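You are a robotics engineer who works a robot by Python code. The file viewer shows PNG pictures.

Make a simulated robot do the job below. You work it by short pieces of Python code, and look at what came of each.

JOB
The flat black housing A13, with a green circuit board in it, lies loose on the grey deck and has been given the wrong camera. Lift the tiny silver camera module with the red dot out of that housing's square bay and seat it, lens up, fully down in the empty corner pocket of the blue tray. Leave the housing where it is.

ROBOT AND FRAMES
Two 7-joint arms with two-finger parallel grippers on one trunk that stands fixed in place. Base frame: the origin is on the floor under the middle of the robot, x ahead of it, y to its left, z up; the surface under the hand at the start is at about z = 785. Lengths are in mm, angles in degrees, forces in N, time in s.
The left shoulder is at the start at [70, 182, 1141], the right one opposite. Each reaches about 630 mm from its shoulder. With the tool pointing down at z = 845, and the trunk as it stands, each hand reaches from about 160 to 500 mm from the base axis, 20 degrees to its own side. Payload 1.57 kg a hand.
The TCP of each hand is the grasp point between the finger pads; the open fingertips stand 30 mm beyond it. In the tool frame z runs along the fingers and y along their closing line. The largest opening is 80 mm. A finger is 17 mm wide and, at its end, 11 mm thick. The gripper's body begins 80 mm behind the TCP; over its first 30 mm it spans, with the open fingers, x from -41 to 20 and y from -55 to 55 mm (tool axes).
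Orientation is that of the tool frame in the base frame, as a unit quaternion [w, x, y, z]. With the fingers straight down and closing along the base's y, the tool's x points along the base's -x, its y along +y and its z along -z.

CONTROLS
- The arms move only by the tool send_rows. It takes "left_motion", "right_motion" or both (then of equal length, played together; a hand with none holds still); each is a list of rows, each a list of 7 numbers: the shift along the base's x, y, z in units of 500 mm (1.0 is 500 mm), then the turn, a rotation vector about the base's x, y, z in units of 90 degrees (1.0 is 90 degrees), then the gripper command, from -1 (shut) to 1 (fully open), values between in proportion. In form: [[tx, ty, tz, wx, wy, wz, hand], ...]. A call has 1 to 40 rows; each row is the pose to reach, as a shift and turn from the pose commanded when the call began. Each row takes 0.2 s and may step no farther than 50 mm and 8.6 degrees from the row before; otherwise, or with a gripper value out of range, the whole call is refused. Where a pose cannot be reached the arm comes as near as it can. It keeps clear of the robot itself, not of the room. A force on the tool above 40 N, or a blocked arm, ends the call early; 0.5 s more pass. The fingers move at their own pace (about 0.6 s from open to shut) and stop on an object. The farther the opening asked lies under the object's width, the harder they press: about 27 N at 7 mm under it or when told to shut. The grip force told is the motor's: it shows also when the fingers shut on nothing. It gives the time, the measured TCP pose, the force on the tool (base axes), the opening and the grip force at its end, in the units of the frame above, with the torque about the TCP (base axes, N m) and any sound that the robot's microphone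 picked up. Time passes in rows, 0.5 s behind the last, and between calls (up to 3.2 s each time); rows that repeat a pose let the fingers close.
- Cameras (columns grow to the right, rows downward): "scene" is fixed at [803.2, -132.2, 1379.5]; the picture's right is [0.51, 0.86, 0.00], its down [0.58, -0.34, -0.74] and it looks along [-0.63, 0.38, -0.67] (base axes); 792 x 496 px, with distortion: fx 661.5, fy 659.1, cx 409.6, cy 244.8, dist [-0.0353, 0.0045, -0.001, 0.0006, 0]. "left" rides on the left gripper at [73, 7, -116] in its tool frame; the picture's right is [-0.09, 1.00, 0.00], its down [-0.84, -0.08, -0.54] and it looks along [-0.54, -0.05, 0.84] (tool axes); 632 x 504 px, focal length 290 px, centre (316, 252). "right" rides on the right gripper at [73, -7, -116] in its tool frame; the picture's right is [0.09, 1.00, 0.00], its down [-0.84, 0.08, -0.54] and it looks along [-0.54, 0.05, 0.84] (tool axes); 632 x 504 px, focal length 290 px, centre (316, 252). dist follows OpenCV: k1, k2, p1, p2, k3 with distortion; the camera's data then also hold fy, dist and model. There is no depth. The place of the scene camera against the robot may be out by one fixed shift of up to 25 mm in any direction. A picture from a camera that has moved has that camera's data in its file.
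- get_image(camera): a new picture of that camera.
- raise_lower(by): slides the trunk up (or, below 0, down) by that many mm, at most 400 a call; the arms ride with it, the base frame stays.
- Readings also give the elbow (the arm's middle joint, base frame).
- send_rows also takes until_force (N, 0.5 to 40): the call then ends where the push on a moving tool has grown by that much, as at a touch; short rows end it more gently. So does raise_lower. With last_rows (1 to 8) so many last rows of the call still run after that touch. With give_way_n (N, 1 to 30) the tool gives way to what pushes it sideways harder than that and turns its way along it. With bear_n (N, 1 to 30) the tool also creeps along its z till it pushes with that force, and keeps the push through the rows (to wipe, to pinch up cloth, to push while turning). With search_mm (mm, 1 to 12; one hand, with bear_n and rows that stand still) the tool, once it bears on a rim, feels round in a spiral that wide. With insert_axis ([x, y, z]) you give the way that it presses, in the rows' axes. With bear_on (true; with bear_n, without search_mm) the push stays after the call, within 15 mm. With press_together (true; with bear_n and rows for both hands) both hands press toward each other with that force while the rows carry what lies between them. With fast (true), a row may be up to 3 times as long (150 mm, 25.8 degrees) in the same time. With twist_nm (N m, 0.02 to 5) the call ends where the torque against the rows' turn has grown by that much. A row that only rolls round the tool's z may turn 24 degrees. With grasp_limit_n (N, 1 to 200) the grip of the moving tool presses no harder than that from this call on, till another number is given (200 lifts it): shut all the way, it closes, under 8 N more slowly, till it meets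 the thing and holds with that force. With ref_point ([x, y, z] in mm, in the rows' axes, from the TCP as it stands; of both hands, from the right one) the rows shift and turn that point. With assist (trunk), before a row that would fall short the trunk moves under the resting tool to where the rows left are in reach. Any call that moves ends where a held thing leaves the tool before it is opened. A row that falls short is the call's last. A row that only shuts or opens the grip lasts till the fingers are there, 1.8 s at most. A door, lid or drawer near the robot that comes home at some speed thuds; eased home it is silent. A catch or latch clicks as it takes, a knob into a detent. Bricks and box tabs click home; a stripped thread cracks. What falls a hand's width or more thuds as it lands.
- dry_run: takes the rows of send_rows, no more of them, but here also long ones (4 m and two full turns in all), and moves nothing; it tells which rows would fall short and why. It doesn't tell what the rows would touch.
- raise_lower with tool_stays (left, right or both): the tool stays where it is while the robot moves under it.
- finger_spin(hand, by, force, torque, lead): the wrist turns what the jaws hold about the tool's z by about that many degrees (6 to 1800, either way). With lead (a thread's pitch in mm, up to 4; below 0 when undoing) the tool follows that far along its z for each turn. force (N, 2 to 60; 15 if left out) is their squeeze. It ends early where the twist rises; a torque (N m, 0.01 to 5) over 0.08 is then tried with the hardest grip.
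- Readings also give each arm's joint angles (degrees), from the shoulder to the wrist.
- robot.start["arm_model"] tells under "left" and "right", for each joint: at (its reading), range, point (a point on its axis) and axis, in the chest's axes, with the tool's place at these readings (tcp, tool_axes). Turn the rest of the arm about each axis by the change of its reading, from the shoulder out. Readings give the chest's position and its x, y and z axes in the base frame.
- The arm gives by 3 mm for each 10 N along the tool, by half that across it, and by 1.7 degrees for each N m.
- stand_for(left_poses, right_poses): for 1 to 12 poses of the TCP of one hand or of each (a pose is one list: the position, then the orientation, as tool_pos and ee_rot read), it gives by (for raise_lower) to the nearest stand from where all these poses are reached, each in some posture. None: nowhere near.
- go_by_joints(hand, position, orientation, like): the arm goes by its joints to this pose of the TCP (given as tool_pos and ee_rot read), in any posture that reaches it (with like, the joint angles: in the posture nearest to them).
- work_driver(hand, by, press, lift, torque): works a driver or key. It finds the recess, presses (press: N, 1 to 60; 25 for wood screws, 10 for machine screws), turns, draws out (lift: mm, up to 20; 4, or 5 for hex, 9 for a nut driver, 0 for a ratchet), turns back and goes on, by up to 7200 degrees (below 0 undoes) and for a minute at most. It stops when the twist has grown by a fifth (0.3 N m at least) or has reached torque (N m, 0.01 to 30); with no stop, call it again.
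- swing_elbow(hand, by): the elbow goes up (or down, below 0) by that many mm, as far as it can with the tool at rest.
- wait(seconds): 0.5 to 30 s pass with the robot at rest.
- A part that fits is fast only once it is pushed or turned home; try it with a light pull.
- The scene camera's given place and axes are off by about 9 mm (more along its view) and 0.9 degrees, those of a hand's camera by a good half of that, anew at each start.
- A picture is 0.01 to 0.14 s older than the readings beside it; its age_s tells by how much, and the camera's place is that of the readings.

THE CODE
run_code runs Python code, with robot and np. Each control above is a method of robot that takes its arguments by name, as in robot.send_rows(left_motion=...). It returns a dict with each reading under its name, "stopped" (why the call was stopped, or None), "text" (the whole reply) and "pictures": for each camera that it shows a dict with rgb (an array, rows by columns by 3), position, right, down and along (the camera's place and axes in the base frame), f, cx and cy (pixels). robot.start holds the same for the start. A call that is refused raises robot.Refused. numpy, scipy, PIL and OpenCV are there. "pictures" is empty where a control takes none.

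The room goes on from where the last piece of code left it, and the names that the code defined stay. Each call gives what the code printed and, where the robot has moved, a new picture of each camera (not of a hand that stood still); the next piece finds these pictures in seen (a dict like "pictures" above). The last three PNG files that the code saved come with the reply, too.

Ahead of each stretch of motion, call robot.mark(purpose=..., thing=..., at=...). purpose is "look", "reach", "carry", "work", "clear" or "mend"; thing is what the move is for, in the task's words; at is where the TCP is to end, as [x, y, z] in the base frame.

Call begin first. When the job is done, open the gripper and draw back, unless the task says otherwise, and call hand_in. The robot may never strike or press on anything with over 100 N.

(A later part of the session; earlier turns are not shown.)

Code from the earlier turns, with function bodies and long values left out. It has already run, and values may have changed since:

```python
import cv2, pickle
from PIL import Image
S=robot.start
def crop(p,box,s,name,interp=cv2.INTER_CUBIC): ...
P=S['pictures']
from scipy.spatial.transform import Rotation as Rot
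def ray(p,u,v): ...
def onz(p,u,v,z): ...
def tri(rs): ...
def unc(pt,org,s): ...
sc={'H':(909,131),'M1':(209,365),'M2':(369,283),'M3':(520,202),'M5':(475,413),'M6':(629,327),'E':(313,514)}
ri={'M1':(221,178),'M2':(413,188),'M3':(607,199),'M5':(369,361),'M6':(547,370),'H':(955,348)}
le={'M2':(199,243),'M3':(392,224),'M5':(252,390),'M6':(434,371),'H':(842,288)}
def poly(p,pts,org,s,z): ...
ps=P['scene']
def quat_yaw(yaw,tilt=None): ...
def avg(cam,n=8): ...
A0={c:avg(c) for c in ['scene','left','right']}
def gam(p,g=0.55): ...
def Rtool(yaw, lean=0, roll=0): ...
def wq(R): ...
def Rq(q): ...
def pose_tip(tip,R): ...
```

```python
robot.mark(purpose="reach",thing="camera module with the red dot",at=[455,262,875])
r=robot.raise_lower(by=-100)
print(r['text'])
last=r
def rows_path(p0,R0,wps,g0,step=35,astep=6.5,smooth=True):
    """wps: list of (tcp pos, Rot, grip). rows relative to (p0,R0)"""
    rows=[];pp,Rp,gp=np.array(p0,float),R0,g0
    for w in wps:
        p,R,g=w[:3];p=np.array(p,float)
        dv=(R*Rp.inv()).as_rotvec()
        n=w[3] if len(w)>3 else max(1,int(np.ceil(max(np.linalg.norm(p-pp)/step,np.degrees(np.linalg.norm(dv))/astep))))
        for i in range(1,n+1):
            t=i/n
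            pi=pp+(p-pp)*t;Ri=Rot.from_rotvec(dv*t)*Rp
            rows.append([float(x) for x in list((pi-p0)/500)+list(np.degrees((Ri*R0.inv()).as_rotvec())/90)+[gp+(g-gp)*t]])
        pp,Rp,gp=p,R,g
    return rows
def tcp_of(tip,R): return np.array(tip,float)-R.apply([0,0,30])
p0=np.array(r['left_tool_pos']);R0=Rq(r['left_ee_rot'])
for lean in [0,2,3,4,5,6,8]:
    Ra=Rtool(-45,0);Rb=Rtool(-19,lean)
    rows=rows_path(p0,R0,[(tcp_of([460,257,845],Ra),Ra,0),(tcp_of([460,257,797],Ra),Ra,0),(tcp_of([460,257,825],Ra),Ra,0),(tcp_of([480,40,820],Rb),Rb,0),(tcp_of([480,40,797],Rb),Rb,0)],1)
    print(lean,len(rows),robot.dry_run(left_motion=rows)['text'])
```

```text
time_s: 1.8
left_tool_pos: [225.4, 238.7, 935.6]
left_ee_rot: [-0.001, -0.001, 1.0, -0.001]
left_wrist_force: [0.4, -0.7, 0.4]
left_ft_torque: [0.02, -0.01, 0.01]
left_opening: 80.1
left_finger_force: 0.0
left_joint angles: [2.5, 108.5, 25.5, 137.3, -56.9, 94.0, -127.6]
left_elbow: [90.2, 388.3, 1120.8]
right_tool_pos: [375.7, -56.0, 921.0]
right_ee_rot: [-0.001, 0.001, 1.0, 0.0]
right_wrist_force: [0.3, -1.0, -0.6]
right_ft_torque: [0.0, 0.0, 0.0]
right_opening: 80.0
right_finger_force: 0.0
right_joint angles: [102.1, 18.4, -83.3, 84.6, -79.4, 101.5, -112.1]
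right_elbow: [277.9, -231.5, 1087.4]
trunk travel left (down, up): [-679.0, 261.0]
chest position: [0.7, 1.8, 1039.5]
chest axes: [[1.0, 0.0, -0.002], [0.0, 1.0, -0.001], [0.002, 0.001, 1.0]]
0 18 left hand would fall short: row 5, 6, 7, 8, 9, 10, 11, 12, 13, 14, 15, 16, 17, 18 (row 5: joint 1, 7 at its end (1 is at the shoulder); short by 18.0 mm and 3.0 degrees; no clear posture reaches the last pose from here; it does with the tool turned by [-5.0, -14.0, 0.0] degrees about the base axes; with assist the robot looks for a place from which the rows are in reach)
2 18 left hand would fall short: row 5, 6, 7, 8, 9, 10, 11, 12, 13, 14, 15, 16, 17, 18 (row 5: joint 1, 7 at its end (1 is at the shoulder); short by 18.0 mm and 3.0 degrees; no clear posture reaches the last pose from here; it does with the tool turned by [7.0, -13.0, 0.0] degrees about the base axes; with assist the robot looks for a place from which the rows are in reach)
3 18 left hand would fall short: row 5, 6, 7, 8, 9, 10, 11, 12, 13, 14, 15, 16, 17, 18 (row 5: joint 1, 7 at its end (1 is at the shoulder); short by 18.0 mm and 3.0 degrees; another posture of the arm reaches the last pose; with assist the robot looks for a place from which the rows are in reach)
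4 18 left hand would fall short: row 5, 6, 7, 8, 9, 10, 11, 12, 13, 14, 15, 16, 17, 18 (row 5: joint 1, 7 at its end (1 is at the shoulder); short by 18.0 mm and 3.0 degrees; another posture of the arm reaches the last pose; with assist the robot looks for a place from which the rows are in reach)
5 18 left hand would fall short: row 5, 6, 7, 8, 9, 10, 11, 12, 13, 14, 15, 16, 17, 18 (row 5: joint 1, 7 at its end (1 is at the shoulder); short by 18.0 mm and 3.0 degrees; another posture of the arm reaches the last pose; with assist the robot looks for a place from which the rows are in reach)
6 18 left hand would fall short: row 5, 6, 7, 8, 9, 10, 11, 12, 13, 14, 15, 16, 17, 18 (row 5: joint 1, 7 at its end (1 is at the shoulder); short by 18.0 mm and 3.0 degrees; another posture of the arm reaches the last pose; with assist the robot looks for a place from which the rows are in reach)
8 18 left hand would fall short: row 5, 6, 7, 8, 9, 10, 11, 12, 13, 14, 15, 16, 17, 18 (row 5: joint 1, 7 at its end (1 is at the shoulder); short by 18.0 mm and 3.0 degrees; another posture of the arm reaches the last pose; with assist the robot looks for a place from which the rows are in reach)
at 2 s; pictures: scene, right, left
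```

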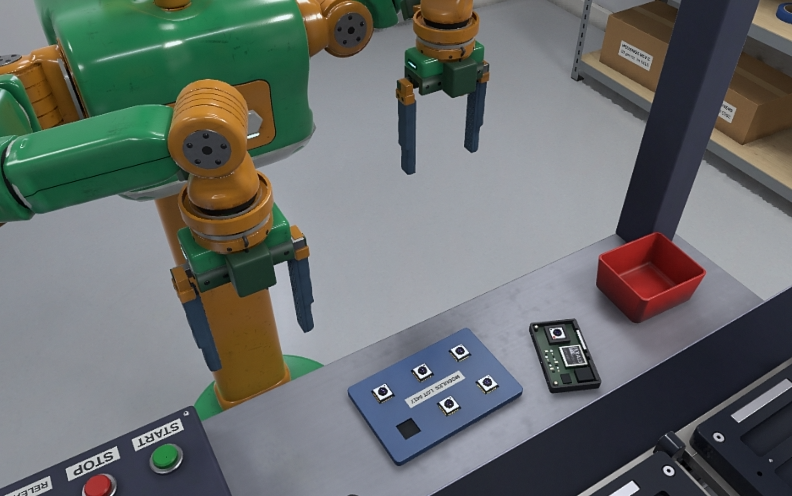

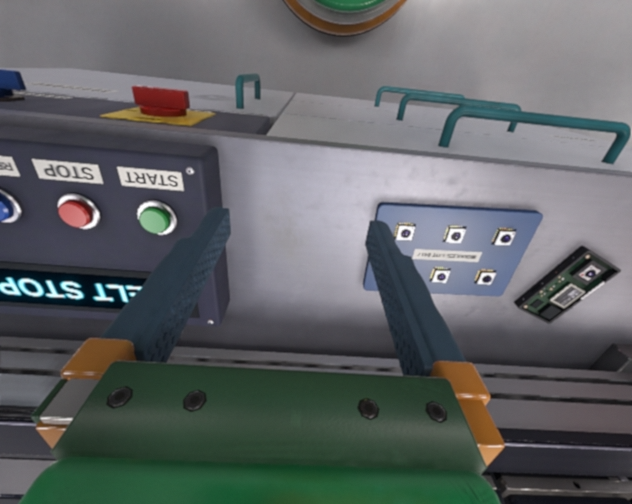

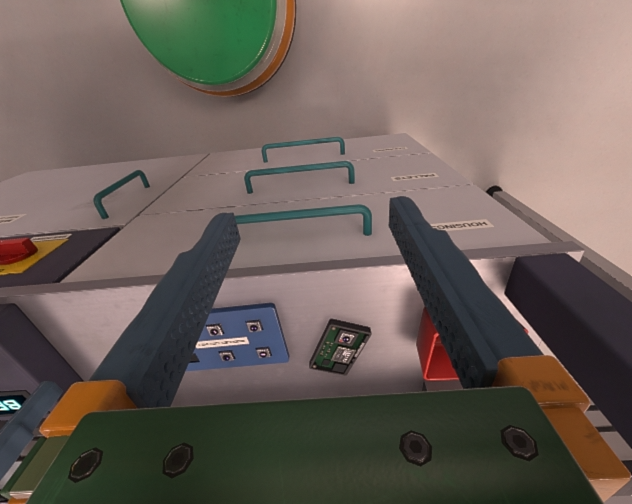

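```python
from scipy.optimize import least_squares
A1={c:avg(c) for c in ['scene','left','right']}
st1=r
AM=S['arm_model']['left']
def fk(q,AM=AM):
    R=np.eye(3);t=np.zeros(3);pts=[]
    for i in range(7):
        p=np.array(AM['point'][i]);a=np.array(AM['axis'][i]);a=a/np.linalg.norm(a)
        pts.append(R@p+t)
        Ri=Rot.from_rotvec(a*np.radians(q[i]-AM['at'][i])).as_matrix()
        t=R@(p-Ri@p)+t;R=R@Ri
    return R@np.array(AM['tcp'])+t,R@np.array(AM['tool_axes']).T,np.array(pts)
def fkb(q,st):
    C=np.array(st['chest axes']).T;c=np.array(st['chest position'])
    p,R,pts=fk(q);return C@p+c,C@R,pts@C.T+c
print(fkb(r['left_joint angles'],r)[:2],r['left_tool_pos'])
lo,hi=np.array(AM['range']).T
def ik(p,R,q0,st,w=0.002):
    def f(q):
        a,B,_=fkb(q,st)
        return np.r_[a-p,np.degrees((Rot.from_matrix(B)*R.inv()).as_rotvec())*4,w*(q-q0)]
    s=least_squares(f,np.clip(q0,lo+.1,hi-.1),bounds=(lo,hi))
    return s.x,np.linalg.norm(s.fun[:6])
for q4 in [2,6,10,14,18,22,26,30,35,40,50]:
    q=np.array(AM['at']);q[3]=q4;pts=fk(q)[2];print(q4,round(np.linalg.norm(pts[5]-pts[1]),1),end='; ')
print()
rng=np.random.default_rng(0)
for tip,R in [([460,257,830],Rtool(-45,3)),([480,40,797],Rtool(-19,5))]:
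    for q0 in [r['left_joint angles'],[100,30,-83,50,-80,100,-112],[60,40,-40,50,-70,95,-150],[40,40,-20,50,-60,95,-150],[90,20,-60,50,-80,95,150],[90,20,-90,50,-80,95,100]]:
        q,e=ik(tcp_of(tip,R),R,np.array(q0,float),r)
        print(q,round(e,2),fkb(q,r)[2][3])
```

```text
(array([222.15, 239.38, 934.91]), array([[-1., -0., -0.],
       [-0.,  1., -0.],
       [ 0., -0., -1.]])) [225.4, 238.7, 935.6]
2 420.8; 6 421.9; 10 422.4; 14 422.4; 18 421.9; 22 420.9; 26 419.4; 30 417.4; 35 414.2; 40 410.1; 50 399.7; 
[ -66.    133.86   59.71   93.42  -86.07   72.07 -172.  ] 71.01 [ 223.77  326.69 1096.26]
[ 107.2    47.7  -110.16   92.44  -89.99   77.76 -172.  ] 70.58 [ 225.78  330.06 1080.12]
[ 107.2    47.7  -110.16   92.44  -89.99   77.76 -172.  ] 70.58 [ 225.78  330.06 1080.12]
[ 107.19   47.7  -110.15   92.44  -89.99   77.77 -172.  ] 70.58 [ 225.78  330.07 1080.11]
[ 87.25  37.94 -73.9   55.29 -98.64  97.91 151.34] 0.0 [ 253.81  300.   1036.71]
[ 95.35  38.74 -91.82  55.29 -86.    91.   151.62] 0.0 [ 251.88  301.88 1055.91]
[ -66.    147.     58.35   96.48  -76.27   52.7  -142.17] 95.37 [ 249.79  285.57 1107.34]
[  89.93   -2.76  -91.37   34.07  -90.43   84.42 -162.09] 0.0 [ 285.38  149.79 1038.6 ]
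[  84.85   -3.4   -74.16   34.08 -107.74   89.87 -162.97] 0.0 [ 284.73  148.21 1026.04]
[  83.17   -3.97  -68.22   34.08 -113.75   91.66 -163.65] 0.0 [ 284.21  146.8  1021.9 ]
[  88.44  -15.84  -13.17    2.   -164.     86.21  172.  ] 26.44 [ 277.55  118.1  1055.51]
[  90.25  -15.43 -147.      2.    -29.54   84.3   172.  ] 27.17 [ 275.68  112.74 1021.56]
at 2 s; pictures: none, as the robot has not moved
```

```python
def proj(p,X):
    X=np.asarray(X,float);d=X-p['position']
    z=d@p['along'];x=d@p['right']/z;y=d@p['down']/z
    if 'dist' in p:
        k1,k2,p1,p2,k3=p['dist'];r2=x*x+y*y;k=1+k1*r2+k2*r2*r2
        x,y=x*k+2*p1*x*y+p2*(r2+2*x*x),y*k+p1*(r2+2*y*y)+2*p2*x*y
    return np.stack([p['f']*x+p['cx'],p.get('fy',p['f'])*y+p['cy']],-1)
def rect(p,c,ang,half=30,s=10,g=0.55,grid=5):
    # picture down = local +x, picture right = local +y
    t=(np.arange(2*half*s)+.5)/s-half
    Y,X=np.meshgrid(t,t);a=np.radians(ang)
    W=np.stack([c[0]+X*np.cos(a)-Y*np.sin(a),c[1]+X*np.sin(a)+Y*np.cos(a),np.full_like(X,c[2])],-1)
    uv=proj(p,W).astype(np.float32)
    im=cv2.remap(gam(p,g).astype(np.float32),uv[...,0],uv[...,1],cv2.INTER_CUBIC)
    im=np.clip(im,0,255).astype(np.uint8).copy()
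    if grid:
        for i in np.arange(-half,half+1):
            for j in np.arange(-half,half+1):
                if i%grid==0 and j%grid==0: cv2.circle(im,(int((i+half)*s),int((j+half)*s)),2 if (i or j) else 3,(255,255,0) if (i or j) else (255,0,0),-1)
    return im
def lens_px(p,u,v,w=5):
    im=p['rgb'];u=int(round(u));v=int(round(v))
    a=im[v-w:v+w+1,u-w:u+w+1].astype(float);m=np.clip(a[...,2]-a[...,1]-8,0,None)
    yy,xx=np.mgrid[v-w:v+w+1,u-w:u+w+1];return (m*xx).sum()/m.sum(),(m*yy).sum()/m.sum()
views=[(A1['scene'],(557,332.5)),(A0['left'],(340,287.3)),(A1['left'],(346.5,337.5)),(A0['right'],(530.5,229)),(A1['right'],(590,272))]
ims=[]
for p,uv in views:
    c=onz(p,*uv,793);o,d=ray(p,*uv);dl=Rot.from_euler('z',23.3,degrees=True).apply(d)
    print(c,'shift per mm height (local x,y)',dl[:2]/-dl[2])
    ims.append(rect(p,c,-23.3,half=32,s=8))
ims.append(np.zeros_like(ims[0]))
Image.fromarray(np.vstack([np.hstack(ims[:3]),np.hstack(ims[3:])])).save('a.png')
crop(gam(A1['right'],0.7),(385,200,625,330),6,'b.png')
crop(gam(A1['left'],0.7),(190,295,380,385),8,'c.png')
```

```text
[466.78 264.6  793.  ] shift per mm height (local x,y) [-0.79  0.39]
[454.3  257.83 793.  ] shift per mm height (local x,y) [0.76 0.36]
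[453.92 258.94 793.  ] shift per mm height (local x,y) [1.05 0.5 ]
[458.72 240.16 793.  ] shift per mm height (local x,y) [0.07 0.99]
[457.13 239.2  793.  ] shift per mm height (local x,y) [0.09 1.38]
at 2 s; pictures: a.png, b.png, c.png
```

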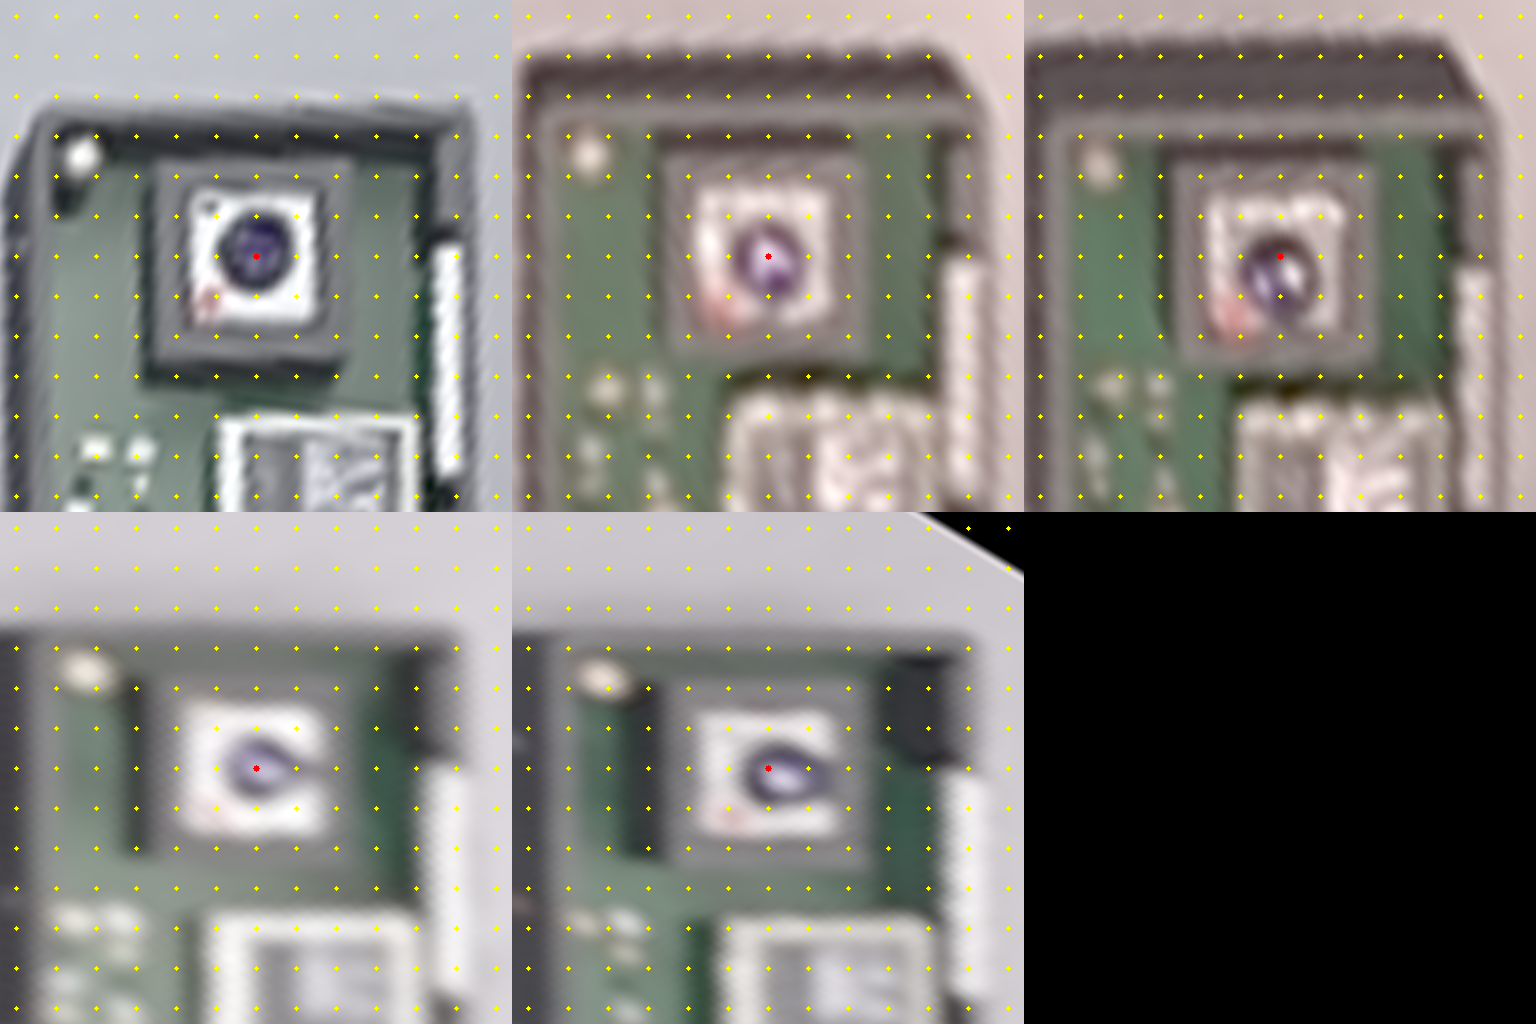

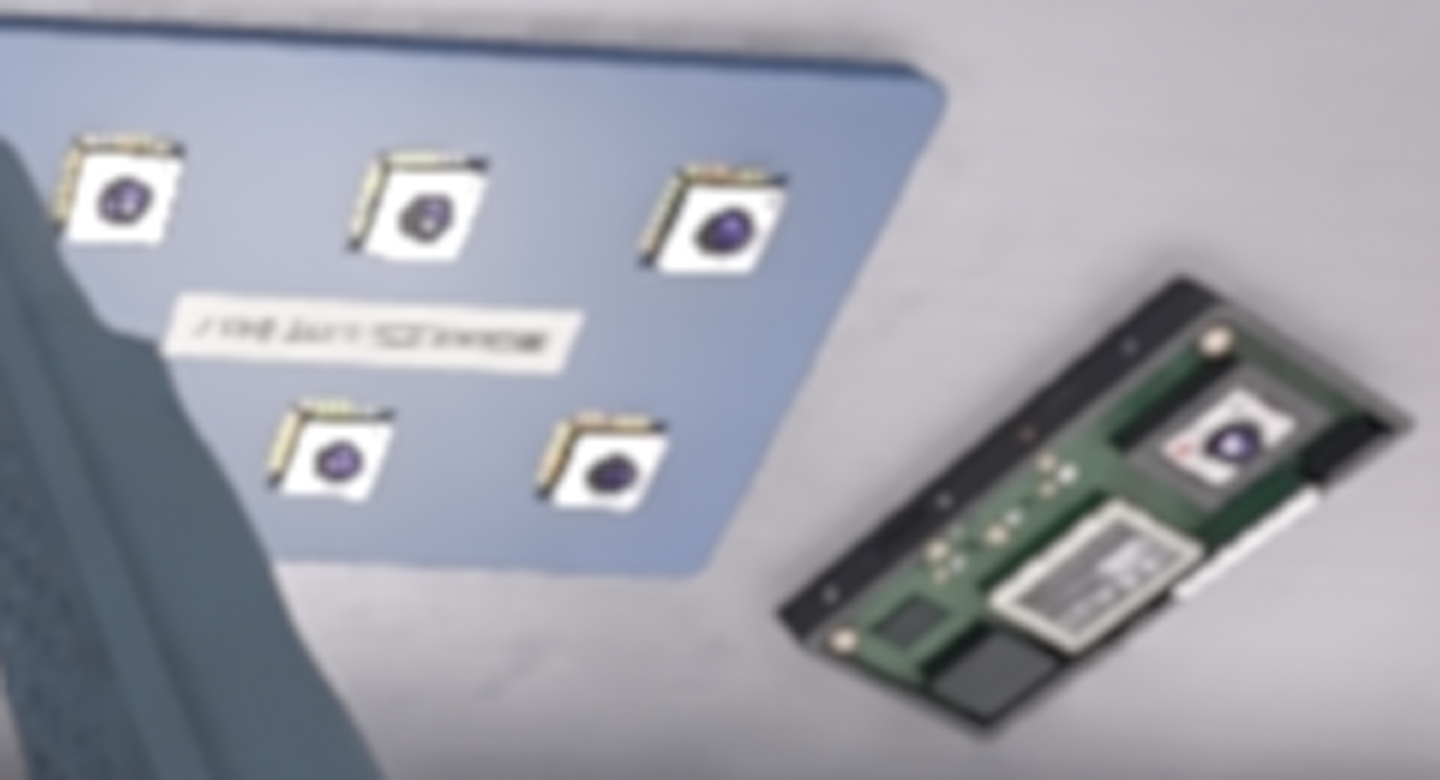

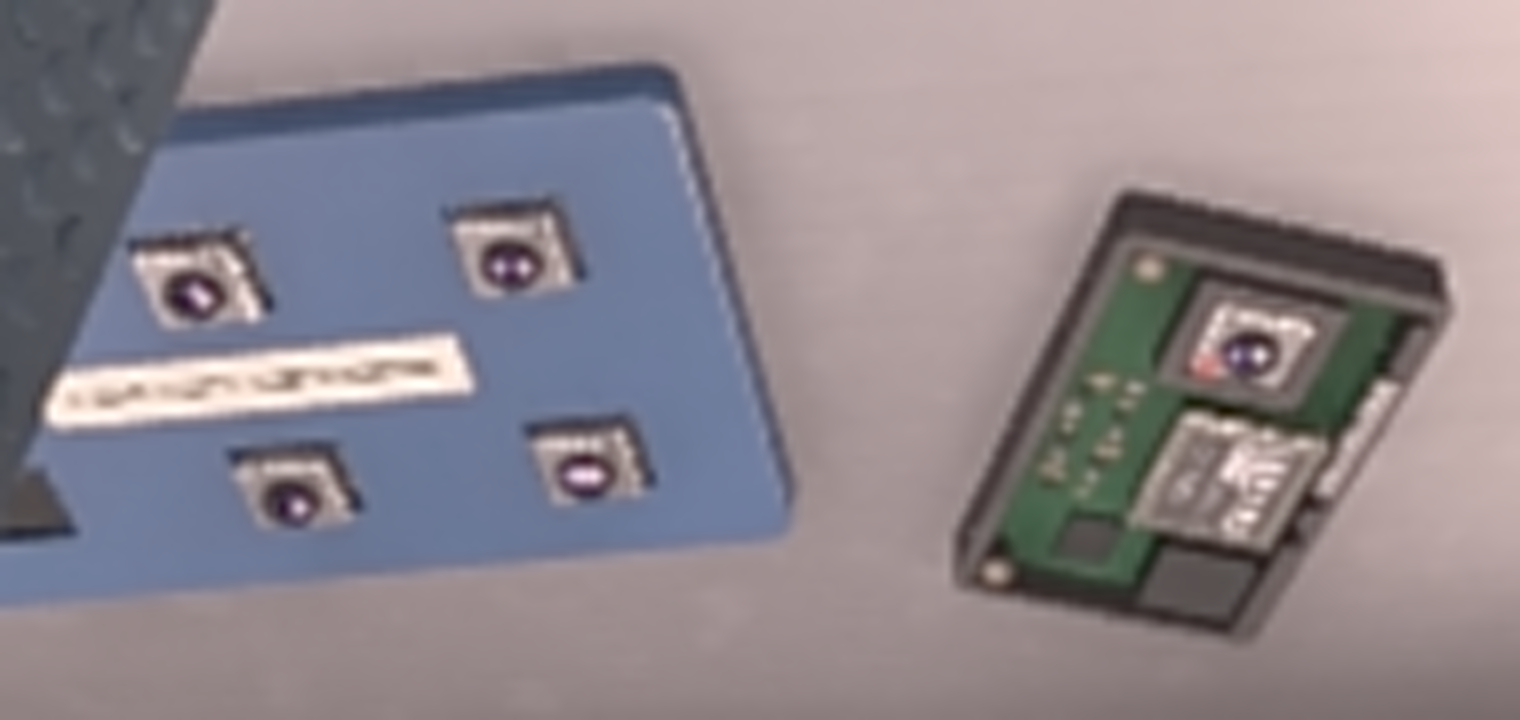

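```python
# post and bin
print('post base',onz(A1['scene'],617,233,785),onz(A1['scene'],672,232,785),onz(A1['left'],516,258,785),onz(A1['left'],506,292,785))
print('bin',onz(A1['scene'],598,258,830),onz(A1['scene'],641,305,830))
R1=Rtool(66.7,0);ph=tcp_of([458,255,850],R1)
q0=np.array(st1['left_joint angles'])
for seed in ([88,38,-75,55,-98,95,-97],[100,38,-100,55,-80,90,-97],[75,35,-50,55,-115,100,-97]):
    q,e=ik(ph,R1,np.array(seed,float),st1);print(q,e)
    for t in np.linspace(0,1,7):
        a,B,pts=fkb(q0+(q-q0)*t,st1);print('  tip',a+B[:,2]*30,'z',B[:,2],'elbow',pts[3],'wrist',pts[5])
rows=rows_path(p0,R0,[(ph,R1,0)],1);print(robot.dry_run(left_motion=rows)['text'])
```

```text
post base [367.52 455.21 785.  ] [404.69 521.81 785.  ] [351.   449.75 785.  ] [400.26 451.55 785.  ]
bin [422.7  358.37 830.  ] [505.47 346.98 830.  ]
[ 91.88  33.9  -76.56  50.05 -98.2  102.08 -97.84] 3.838255655181006e-05
  tip [222.13 239.34 904.91] z [-0. -0. -1.] elbow [  84.98  386.69 1118.6 ] wrist [ 222.2   239.57 1144.91]
  tip [275.2  254.23 908.62] z [ 0.11 -0.22 -0.97] elbow [  81.46  399.47 1071.14] wrist [ 247.8   306.78 1141.19]
  tip [319.95 264.95 892.82] z [ 0.16 -0.37 -0.91] elbow [ 101.64  399.34 1027.94] wrist [ 280.75  354.47 1112.03]
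  tip [359.81 258.35 864.51] z [ 0.13 -0.45 -0.88] elbow [ 140.3   386.31 1000.16] wrist [ 327.46  366.97 1076.07]
  tip [394.56 241.27 837.99] z [ 0.06 -0.43 -0.9 ] elbow [187.48 361.58 994.89] wrist [ 380.83  344.82 1054.07]
  tip [425.69 234.47 827.33] z [-0.01 -0.28 -0.96] elbow [ 231.34  327.34 1013.35] wrist [ 427.66  301.74 1057.7 ]
  tip [458. 255. 850.] z [ 0. -0. -1.] elbow [ 261.41  286.42 1050.97] wrist [ 458.    254.91 1090.  ]
[ 101.67   34.12 -100.37   50.05  -80.18   93.32  -97.96] 3.5421062701739856e-05
  tip [222.13 239.34 904.91] z [-0. -0. -1.] elbow [  84.98  386.69 1118.6 ] wrist [ 222.2   239.57 1144.91]
  tip [266.62 242.15 903.48] z [ 0.07 -0.28 -0.96] elbow [  81.17  399.62 1070.25] wrist [ 250.87  308.25 1133.67]
  tip [307.87 238.22 885.43] z [ 0.08 -0.47 -0.88] elbow [ 103.29  399.05 1027.24] wrist [ 288.02  351.27 1096.2 ]
  tip [345.36 220.1  857.19] z [ 0.03 -0.56 -0.83] elbow [ 144.55  385.19 1002.47] wrist [ 337.88  354.53 1055.87]
  tip [378.39 201.44 830.03] z [-0.05 -0.52 -0.85] elbow [ 192.75  359.86 1003.23] wrist [ 390.25  325.89 1034.9 ]
  tip [413.25 207.96 818.52] z [-0.08 -0.33 -0.94] elbow [ 234.28  325.99 1029.43] wrist [ 432.75  286.63 1044.42]
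  tip [458. 255. 850.] z [ 0. -0. -1.] elbow [ 258.25  286.92 1074.55] wrist [ 458.    254.91 1090.  ]
[  83.3    30.55  -53.92   50.06 -116.71  110.32 -100.53] 5.052327705775221e-05
  tip [222.13 239.34 904.91] z [-0. -0. -1.] elbow [  84.98  386.69 1118.6 ] wrist [ 222.2   239.57 1144.91]
  tip [284.36 264.84 914.38] z [ 0.17 -0.17 -0.97] elbow [  82.18  399.58 1070.08] wrist [ 244.67  305.92 1147.48]
  tip [332.51 288.83 902.19] z [ 0.24 -0.29 -0.93] elbow [ 101.89  399.15 1025.26] wrist [ 273.74  357.19 1124.61]
  tip [373.48 292.55 873.87] z [ 0.23 -0.35 -0.91] elbow [139.65 385.35 994.4 ] wrist [ 317.54  376.64 1091.58]
  tip [408.45 276.66 845.95] z [ 0.15 -0.35 -0.93] elbow [186.7  359.18 984.43] wrist [ 371.56  359.83 1068.04]
  tip [436.1  258.03 833.8 ] z [ 0.06 -0.24 -0.97] elbow [232.16 322.55 997.26] wrist [ 422.63  314.41 1066.7 ]
  tip [458. 255. 850.] z [ 0. -0. -1.] elbow [ 265.75  278.11 1029.46] wrist [ 458.01  254.91 1090.  ]
left hand would fall short: row 11 (row 11: joint 1, 2 at its end (1 is at the shoulder); short by 6.0 mm and 1.0 degrees; another posture of the arm reaches the last pose; with assist the robot looks for a place from which the rows are in reach)
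at 2 s; pictures: scene
```

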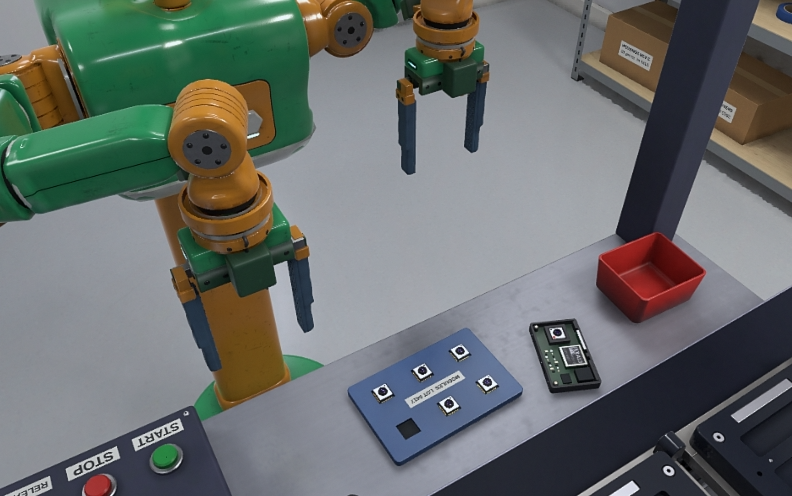

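```python
for tip,yaw in [([440,245,875],45),([420,240,880],40),([400,240,885],35),([380,240,885],35)]:
    Rw=Rtool(yaw,0);pw=tcp_of(tip,Rw)
    q,e=ik(pw,Rw,np.array([100,45,-85,70,-88,100,-105.]),st1)
    zs=[];ys=[]
    for t in np.linspace(0,1,41):
        a,B,pts=fkb(q0+(q-q0)*t,st1)
        zs.append(min((a+B@np.array([0,s*51,30]))[2] for s in(-1,1)));ys.append(pts[5])
    ys=np.array(ys);print(tip,q,round(e,2),'min tip z',min(zs),'wrist max y',ys[ys[:,1].argmax()],'elbow',pts[3])
```

```text
[440, 245, 875] [  99.61   38.61  -86.21   61.2   -88.06  102.19 -111.96] 0.0 min tip z 835.6064998785095 wrist max y [ 306.38  351.26 1092.64] elbow [ 250.01  301.51 1071.72]
[420, 240, 880] [ 100.22   43.64  -85.33   72.48  -86.35  103.38 -110.43] 0.0 min tip z 845.6044141209521 wrist max y [ 295.61  339.51 1101.  ] elbow [ 238.63  317.23 1072.  ]
[400, 240, 885] [ 100.94   48.39  -84.46   81.61  -84.63  104.59 -110.74] 0.0 min tip z 853.5943717513475 wrist max y [ 285.63  330.42 1107.8 ] elbow [ 226.59  331.16 1072.24]
[380, 240, 885] [ 101.16   52.97  -83.94   90.24  -83.    104.88 -106.46] 0.0 min tip z 858.2554355806019 wrist max y [ 281.27  321.66 1109.7 ] elbow [ 214.26  343.61 1070.64]
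at 2 s; pictures: none, as the robot has not moved
```

```python
Rw=Rtool(45,0);pw=tcp_of([440,245,875],Rw)
robot.mark(purpose="reach",thing="camera module with the red dot",at=[float(x) for x in pw])
r=robot.go_by_joints(hand='left',position=[float(x) for x in pw],orientation=[float(x) for x in wq(Rw)],like=[99.6,38.6,-86.2,61.2,-88.1,102.2,-112.0])
print(r['text']);st2=r
A2={c:avg(c) for c in ['scene','left','right']}
crop(gam(A2['left'],0.7),(60,120,460,400),3,'a.png')
```

```text
time_s: 5.3
left_tool_pos: [440.4, 244.8, 904.7]
left_ee_rot: [0.0, -0.382, 0.924, 0.0]
left_wrist_force: [0.0, 0.0, 0.2]
left_ft_torque: [-0.01, 0.01, 0.01]
left_opening: 80.1
left_finger_force: 0.0
left_joint angles: [98.5, 40.4, -84.7, 64.9, -88.8, 102.4, -110.0]
left_elbow: [250.9, 309.2, 1075.2]
right_tool_pos: [376.0, -56.0, 920.5]
right_ee_rot: [-0.001, 0.001, 1.0, 0.0]
right_wrist_force: [0.3, 0.3, -0.1]
right_ft_torque: [0.01, 0.0, 0.0]
right_opening: 80.0
right_finger_force: 0.1
right_joint angles: [101.5, 18.6, -83.0, 85.3, -79.9, 101.4, -111.7]
right_elbow: [279.6, -233.7, 1089.7]
trunk travel left (down, up): [-679.0, 261.0]
chest position: [3.7, 1.2, 1043.0]
chest axes: [[1.0, 0.0, -0.0033], [0.0, 1.0, -0.0009], [0.0033, 0.0009, 1.0]]
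at 5 s; pictures: scene, left, a.png
```

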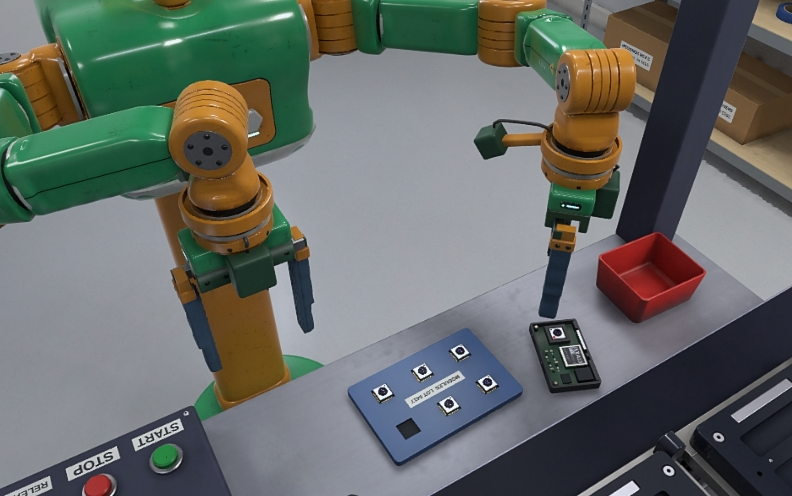

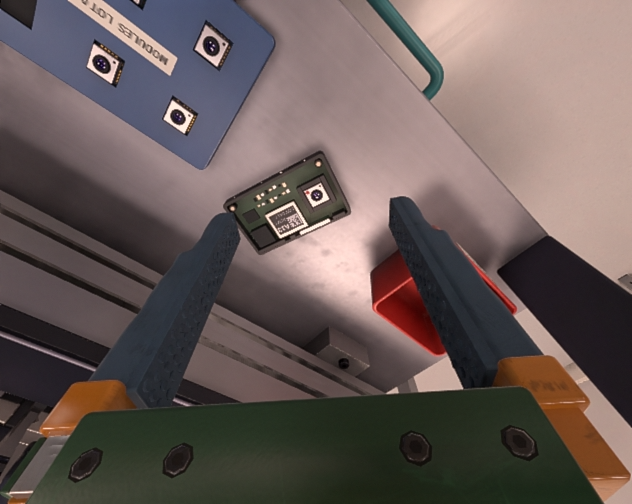

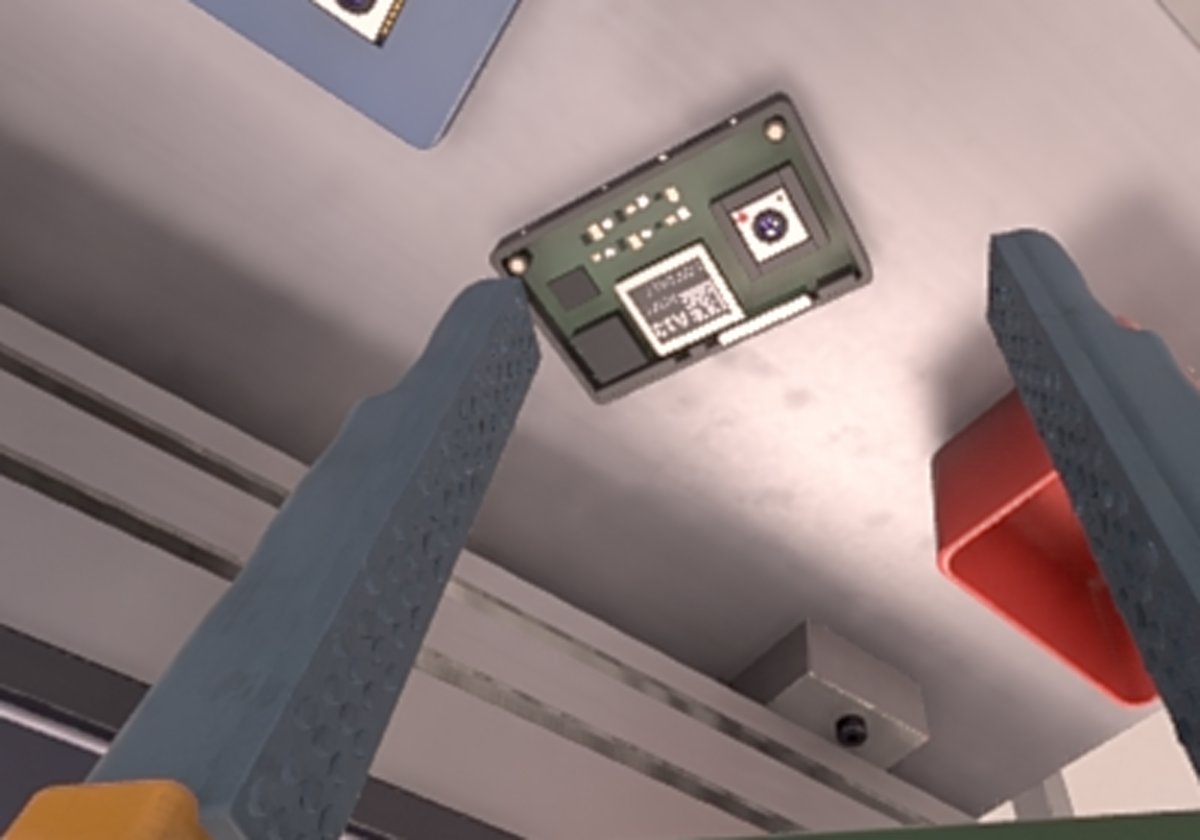

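```python
from scipy.ndimage import map_coordinates
from scipy.optimize import minimize
def samp(g,uv): return map_coordinates(g,[uv[...,1],uv[...,0]],order=3,mode='nearest',prefilter=False)
def lensfit(p,uv,z=794):
    g=p['rgb'][...,1].astype(float);c=onz(p,*uv,z)
    th=np.linspace(0,2*np.pi,72,endpoint=False);U=np.stack([np.cos(th),np.sin(th),0*th],-1)
    def sc_(x):
        C=c+[x[0],x[1],0]
        a=samp(g,proj(p,C+U*5.9));b=samp(g,proj(p,C+U*4.0))
        return -np.mean(np.log(a+20)-np.log(b+20))
    best=min([(sc_((i,j)),i,j) for i in np.arange(-3,3.1,.5) for j in np.arange(-3,3.1,.5)])
    x=minimize(sc_,best[1:],method='Nelder-Mead',options=dict(xatol=.01,initial_simplex=np.array(best[1:])+np.array([[0,0],[.3,0],[0,.3]]))).x
    return proj(p,c+[x[0],x[1],0])
def blob(p,uv,w=3):
    g=p['rgb'].mean(-1);u,v=uv
    for it in range(3):
        ui,vi=int(round(u)),int(round(v));a=g[vi-w:vi+w+1,ui-w:ui+w+1];yy,xx=np.mgrid[vi-w:vi+w+1,ui-w:ui+w+1]
        m=np.clip(a-(a.min()+.5*(a.max()-a.min())),0,None)*(np.hypot(xx-u,yy-v)<=w);u,v=(m*xx).sum()/m.sum(),(m*yy).sum()/m.sum()
    return np.array([u,v])
OBS=[] # (cam, picture, name, uv)
def add(cam,p,d):
    for k,uv in d.items():
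        m=blob(p,uv) if k[0]=='S' else lensfit(p,uv)
        OBS.append((cam,p,k,m))
add('scene',A1['scene'],{**{k:unc(v,(330,300),4) for k,v in sc.items() if k!='E'},'S1':unc((197,199),(520,310),12),'S2':unc((428,872),(520,310),12)})
add('left',A0['left'],{**{k:unc(v,(200,240),6) for k,v in le.items()},'S1':unc((779,230),(200,240),6),'S2':unc((686,444),(200,240),6)})
add('left',A1['left'],{k:unc(v,(190,295),8) for k,v in {'M2':(195,294),'M3':(511,265),'M5':(291,501),'M6':(587,473),'H':(1250,354),'S1':(1150,266),'S2':(997,571)}.items()})
add('left',A2['left'],{'H':(316.5,194.5),'M3':(212,45),'M5':(102,64),'M6':(178,116),'S1':(318,163),'S2':(232,207.5)})
add('right',A0['right'],{**{k:unc(v,(340,160),5) for k,v in ri.items()},'S1':unc((937,276),(340,160),5),'S2':unc((715,495),(340,160),5)})
add('right',A1['right'],{k:unc(v,(385,200),6) for k,v in {'M1':(125,200),'M2':(427,217),'M3':(725,230),'M5':(338,462),'M6':(610,473),'H':(1234,442),'S1':(1215,340),'S2':(844,639)}.items()})
crop(gam(A2['left'],0.6),(205,195,265,250),16,'a.png')
crop(gam(A2['left'],0.6),(370,182,430,237),16,'b.png')
im=np.hstack([gam(A1['scene'],.7)[130:185,390:490],gam(A2['scene'],.7)[275:330,528:573]])
crop(im,(0,0,145,55),10,'c.png')
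```

```text
at 5 s; pictures: a.png, b.png, c.png
```

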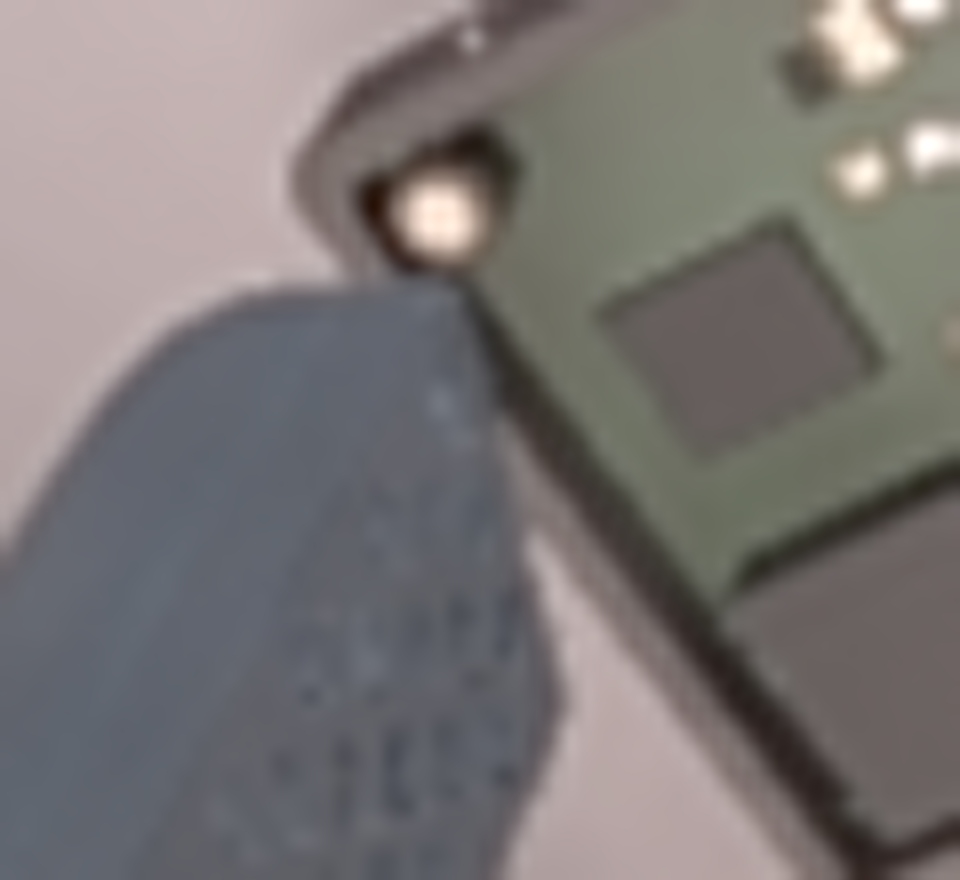

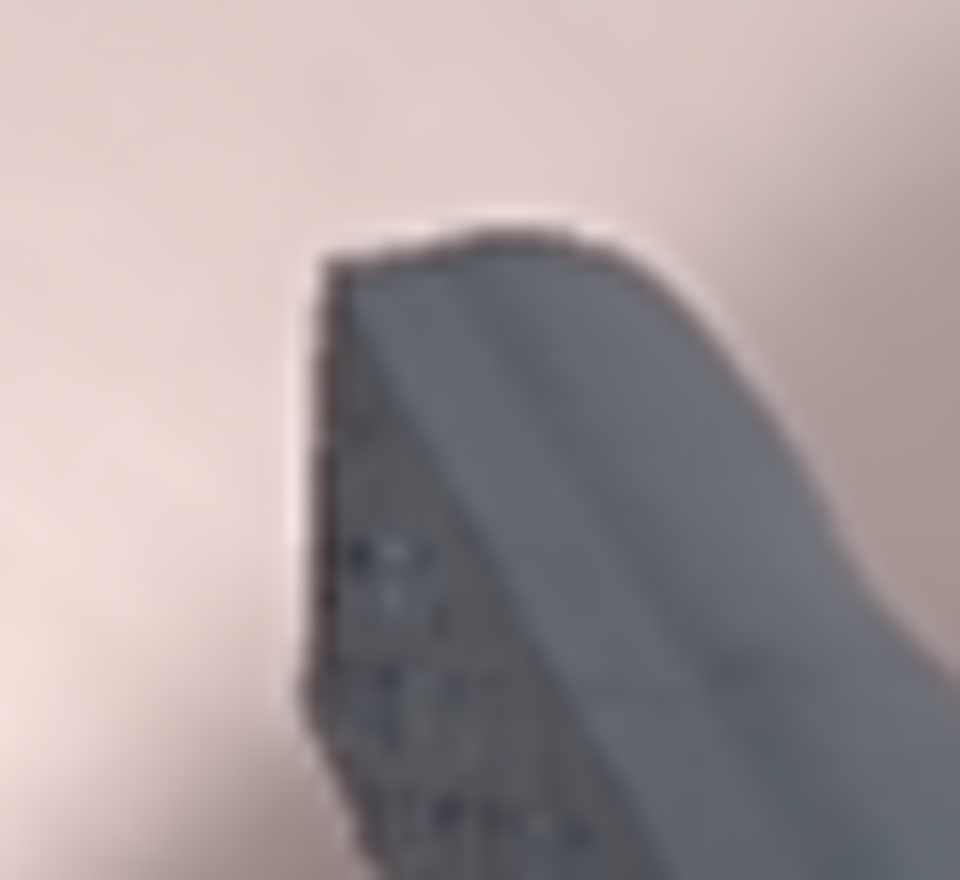

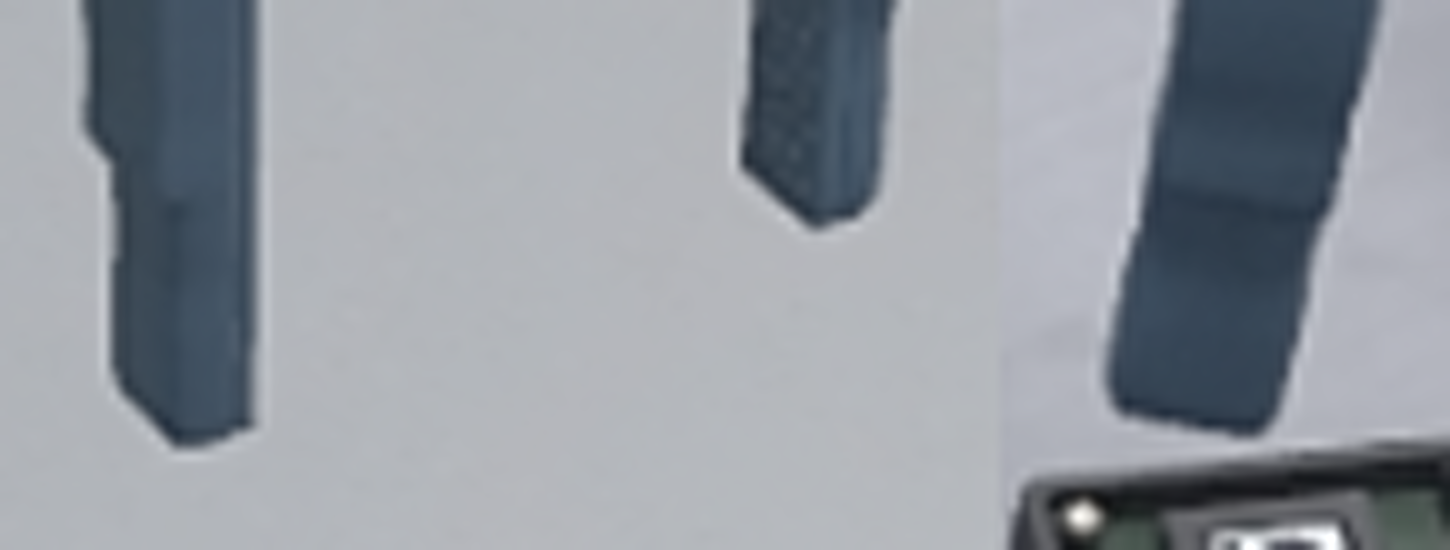

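```python
def toolpt(st,v,h='left'): return np.array(st[h+'_tool_pos'])+Rq(st[h+'_ee_rot']).apply(v)
# tool-fixed observations: (cam, picture, state, (sx, y), uv)
TOBS=[('left',A2['left'],st2,(1,-40),unc((463,288),(205,195),16)),('left',A2['left'],st2,(-1,-40),unc((567,700),(205,195),16)),
('left',A2['left'],st2,(1,40),unc((320,256),(370,182),16)),('left',A2['left'],st2,(-1,40),unc((300,705),(370,182),16)),
('scene',A1['scene'],st1,(-1,-40),unc((256,426),(390,130),10)),('scene',A1['scene'],st1,(-1,40),unc((815,232),(390,130),10)),('scene',A1['scene'],st1,(1,40),unc((741,167),(390,130),10)),
('scene',A0['scene'],S,(-1,-40),unc((291,797),(380,0),8)),('scene',A0['scene'],S,(-1,40),unc((779,654),(380,0),8)),('scene',A0['scene'],S,(1,40),unc((714,606),(380,0),8))]
def corr(p,x):
    B=np.stack([p['right'],p['down'],p['along']],1)
    U,_,Vt=np.linalg.svd(B);B=U@Vt
    B2=B@Rot.from_rotvec(np.radians(x[3:6])).as_matrix()
    q=dict(p);q['position']=p['position']+B@x[:3];q['right'],q['down'],q['along']=B2.T
    q['f']=p['f']*(1+x[6]/100)
    if 'fy' in p:q['fy']=p['fy']*(1+x[6]/100)
    return q
def bundle(verbose=True):
    global CAL,PT,FW
    names=sorted({o[2] for o in OBS});cams=['scene','left','right']
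    X0=[]
    for n in names:
        o=[o for o in OBS if o[2]==n][-1];X0+=list(onz(o[1],*o[3],793))
    sig={'scene':[14,14,14,.8,.8,.8,.3],'left':[3,3,4,.5,.5,.5,.3],'right':[3,3,4,.5,.5,.5,.3]}
    def un(x): return {c:x[7*i:7*i+7] for i,c in enumerate(cams)},{n:x[23+3*i:26+3*i] for i,n in enumerate(names)},x[21:23]
    def f(x):
        C,T,fw=un(x);res=[]
        for cam,p,n,uv in OBS: res+=list((proj(corr(p,C[cam]),T[n])-uv)/(.3 if cam!='right' else .5))
        for cam,p,st,(sx,y),uv in TOBS: res+=list((proj(corr(p,C[cam]),toolpt(st,[sx*fw[0],y,fw[1]]))-uv)/(.4 if cam=='left' else .7))
        for c in cams: res+=list(C[c]/sig[c])
        res+=[(fw[0]-8.3)/.5,(fw[1]-30)/.5]
        zs=[T[n][2] for n in names if n[0]=='M'];res+=list((np.array(zs)-np.mean(zs))/.15)
        return np.array(res)
    s=least_squares(f,np.r_[np.zeros(21),8.3,30,X0],loss='soft_l1',f_scale=2)
    CAL,PT,FW=un(s.x);sd=un(np.sqrt(np.diag(np.linalg.inv(s.jac.T@s.jac))))
    if verbose:
        print('rms',np.sqrt(np.mean(s.fun**2)),'max',np.abs(s.fun).max(),np.abs(s.fun).argmax(),len(OBS)*2,'fw',FW)
        for c in cams:print(c,CAL[c])
        for n in names:print(n,PT[n],sd[1][n])
        print('tool res',s.fun[2*len(OBS):2*len(OBS)+2*len(TOBS)])
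bundle()
ims=[rect(corr(A2['left'],CAL['left']),PT['H']-[0,0,1],-23.3,half=25,s=14),rect(corr(A1['scene'],CAL['scene']),PT['H']-[0,0,1],-23.3,half=25,s=14)]
Image.fromarray(np.hstack(ims)).save('a.png')
pc=corr(A1['scene'],CAL['scene'])
print('E');poly(pc,[(308,677),(494,569),(617,733),(432,840)],(370,370),12,PT['M5'][2]-4)
d=PT['S2']-PT['S1'];print(np.degrees(np.arctan2(d[1],d[0])));d=PT['M3']-PT['M1'];print(np.degrees(np.arctan2(d[1],d[0])),np.linalg.norm(d))
```

```text
rms 0.7398270290156873 max 2.6520871679137406 117 88 fw [ 7.88 29.92]
scene [-3.63 -7.32  1.24 -0.15 -0.7  -0.2  -0.06]
left [ 1.14  0.52 10.61  0.16  0.18  0.37 -0.57]
right [ 4.77 -5.05 -5.12 -0.24  1.08  0.    0.  ]
H [453.16 259.   792.53] [0.31 0.26 0.85]
M1 [423.46  45.96 793.69] [0.59 0.53 0.83]
M2 [421.58  96.44 793.69] [0.49 0.43 0.82]
M3 [419.67 146.94 793.71] [0.35 0.32 0.82]
M5 [471.89  98.5  793.69] [0.44 0.42 0.83]
M6 [469.96 148.71 793.73] [0.39 0.33 0.82]
S1 [433.33 244.12 791.51] [0.3  0.25 0.84]
S2 [506.56 213.05 791.38] [0.42 0.3  0.9 ]
tool res [ 0.2  -1.53  1.69 -0.08 -0.7   1.26 -0.74  0.38  0.7  -0.83 -1.17 -0.24
 -0.49  0.36  0.94 -0.91 -1.5  -0.77 -0.74 -0.29]
E
 centre [474.5   48.12 789.69] len [19.16 19.28 18.71 19.03] ang [  93.8     2.7   -86.94 -175.96]
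-22.99071980775147
92.15265288936457 101.04796148473137
at 5 s; pictures: a.png
```

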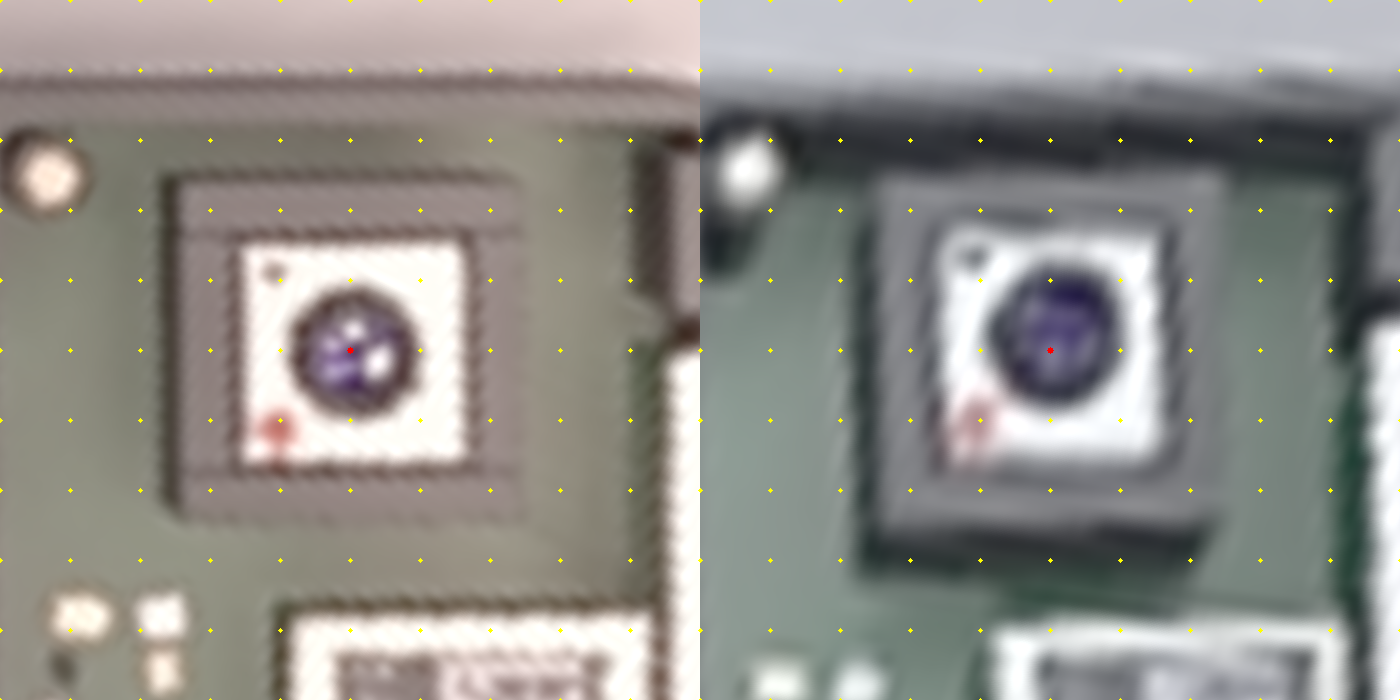

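```python
def G(o): return o/40-1
def ease(p0,R0,p1,R1,g0,g1,n,hold=0,gfast=1.0):
    w=[];dv=(R1*R0.inv()).as_rotvec()
    for i in range(1,n+1):
        t=i/n;s=t*t*(3-2*t)
        w.append((p0+(p1-p0)*s,Rot.from_rotvec(dv*s)*R0,g0+(g1-g0)*min(1,t*gfast),1))
    w+= [w[-1]]*hold
    return rows_path(p0,R0,w,g0)
def cur(r): return np.array(r['left_tool_pos']),Rq(r['left_ee_rot'])
def show(r):
    p,R=cur(r);print('stopped',r['stopped'],'tip',p+R.apply([0,0,30]),'z',np.degrees(R.apply([0,0,1])[:2]),'yaw',round(np.degrees(np.arctan2(*(-R.apply([1,0,0]))[[1,0]])),2),'F',r['left_wrist_force'],'T',r['left_ft_torque'],'open',r['left_opening'],r['left_finger_force'],r['left_joint angles'])
pc_,Rc_=cur(st2)
R1=Rtool(66.8,0);p1=tcp_of([453.2,259.1,806],R1)
rows=ease(pc_,Rc_,p1,R1,1,G(15),7,gfast=1.5)
print(robot.dry_run(left_motion=rows)['text'])
robot.mark(purpose="reach",thing="camera module with the red dot",at=[float(x) for x in p1])
r=robot.send_rows(left_motion=rows);show(r)
def snap(n=8):
    A={c:avg(c,n) for c in ['scene','left','right']}
    return A,robot.get_image(camera='left')
A3,st3=snap();print(st3.keys())
```

```text
every row is in reach
stopped None tip [454.32 260.47 805.6 ] z [ 0.03 -0.25] yaw 67.0 F [0.9, -0.7, 0.1] T [0.01, 0.01, 0.03] open 14.8 0.1 [89.0, 40.0, -86.5, 59.1, -91.9, 91.7, -93.9]
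dict_keys(['stopped', 'text', 'taken', 'pictures'])
at 7 s; pictures: scene, left
```

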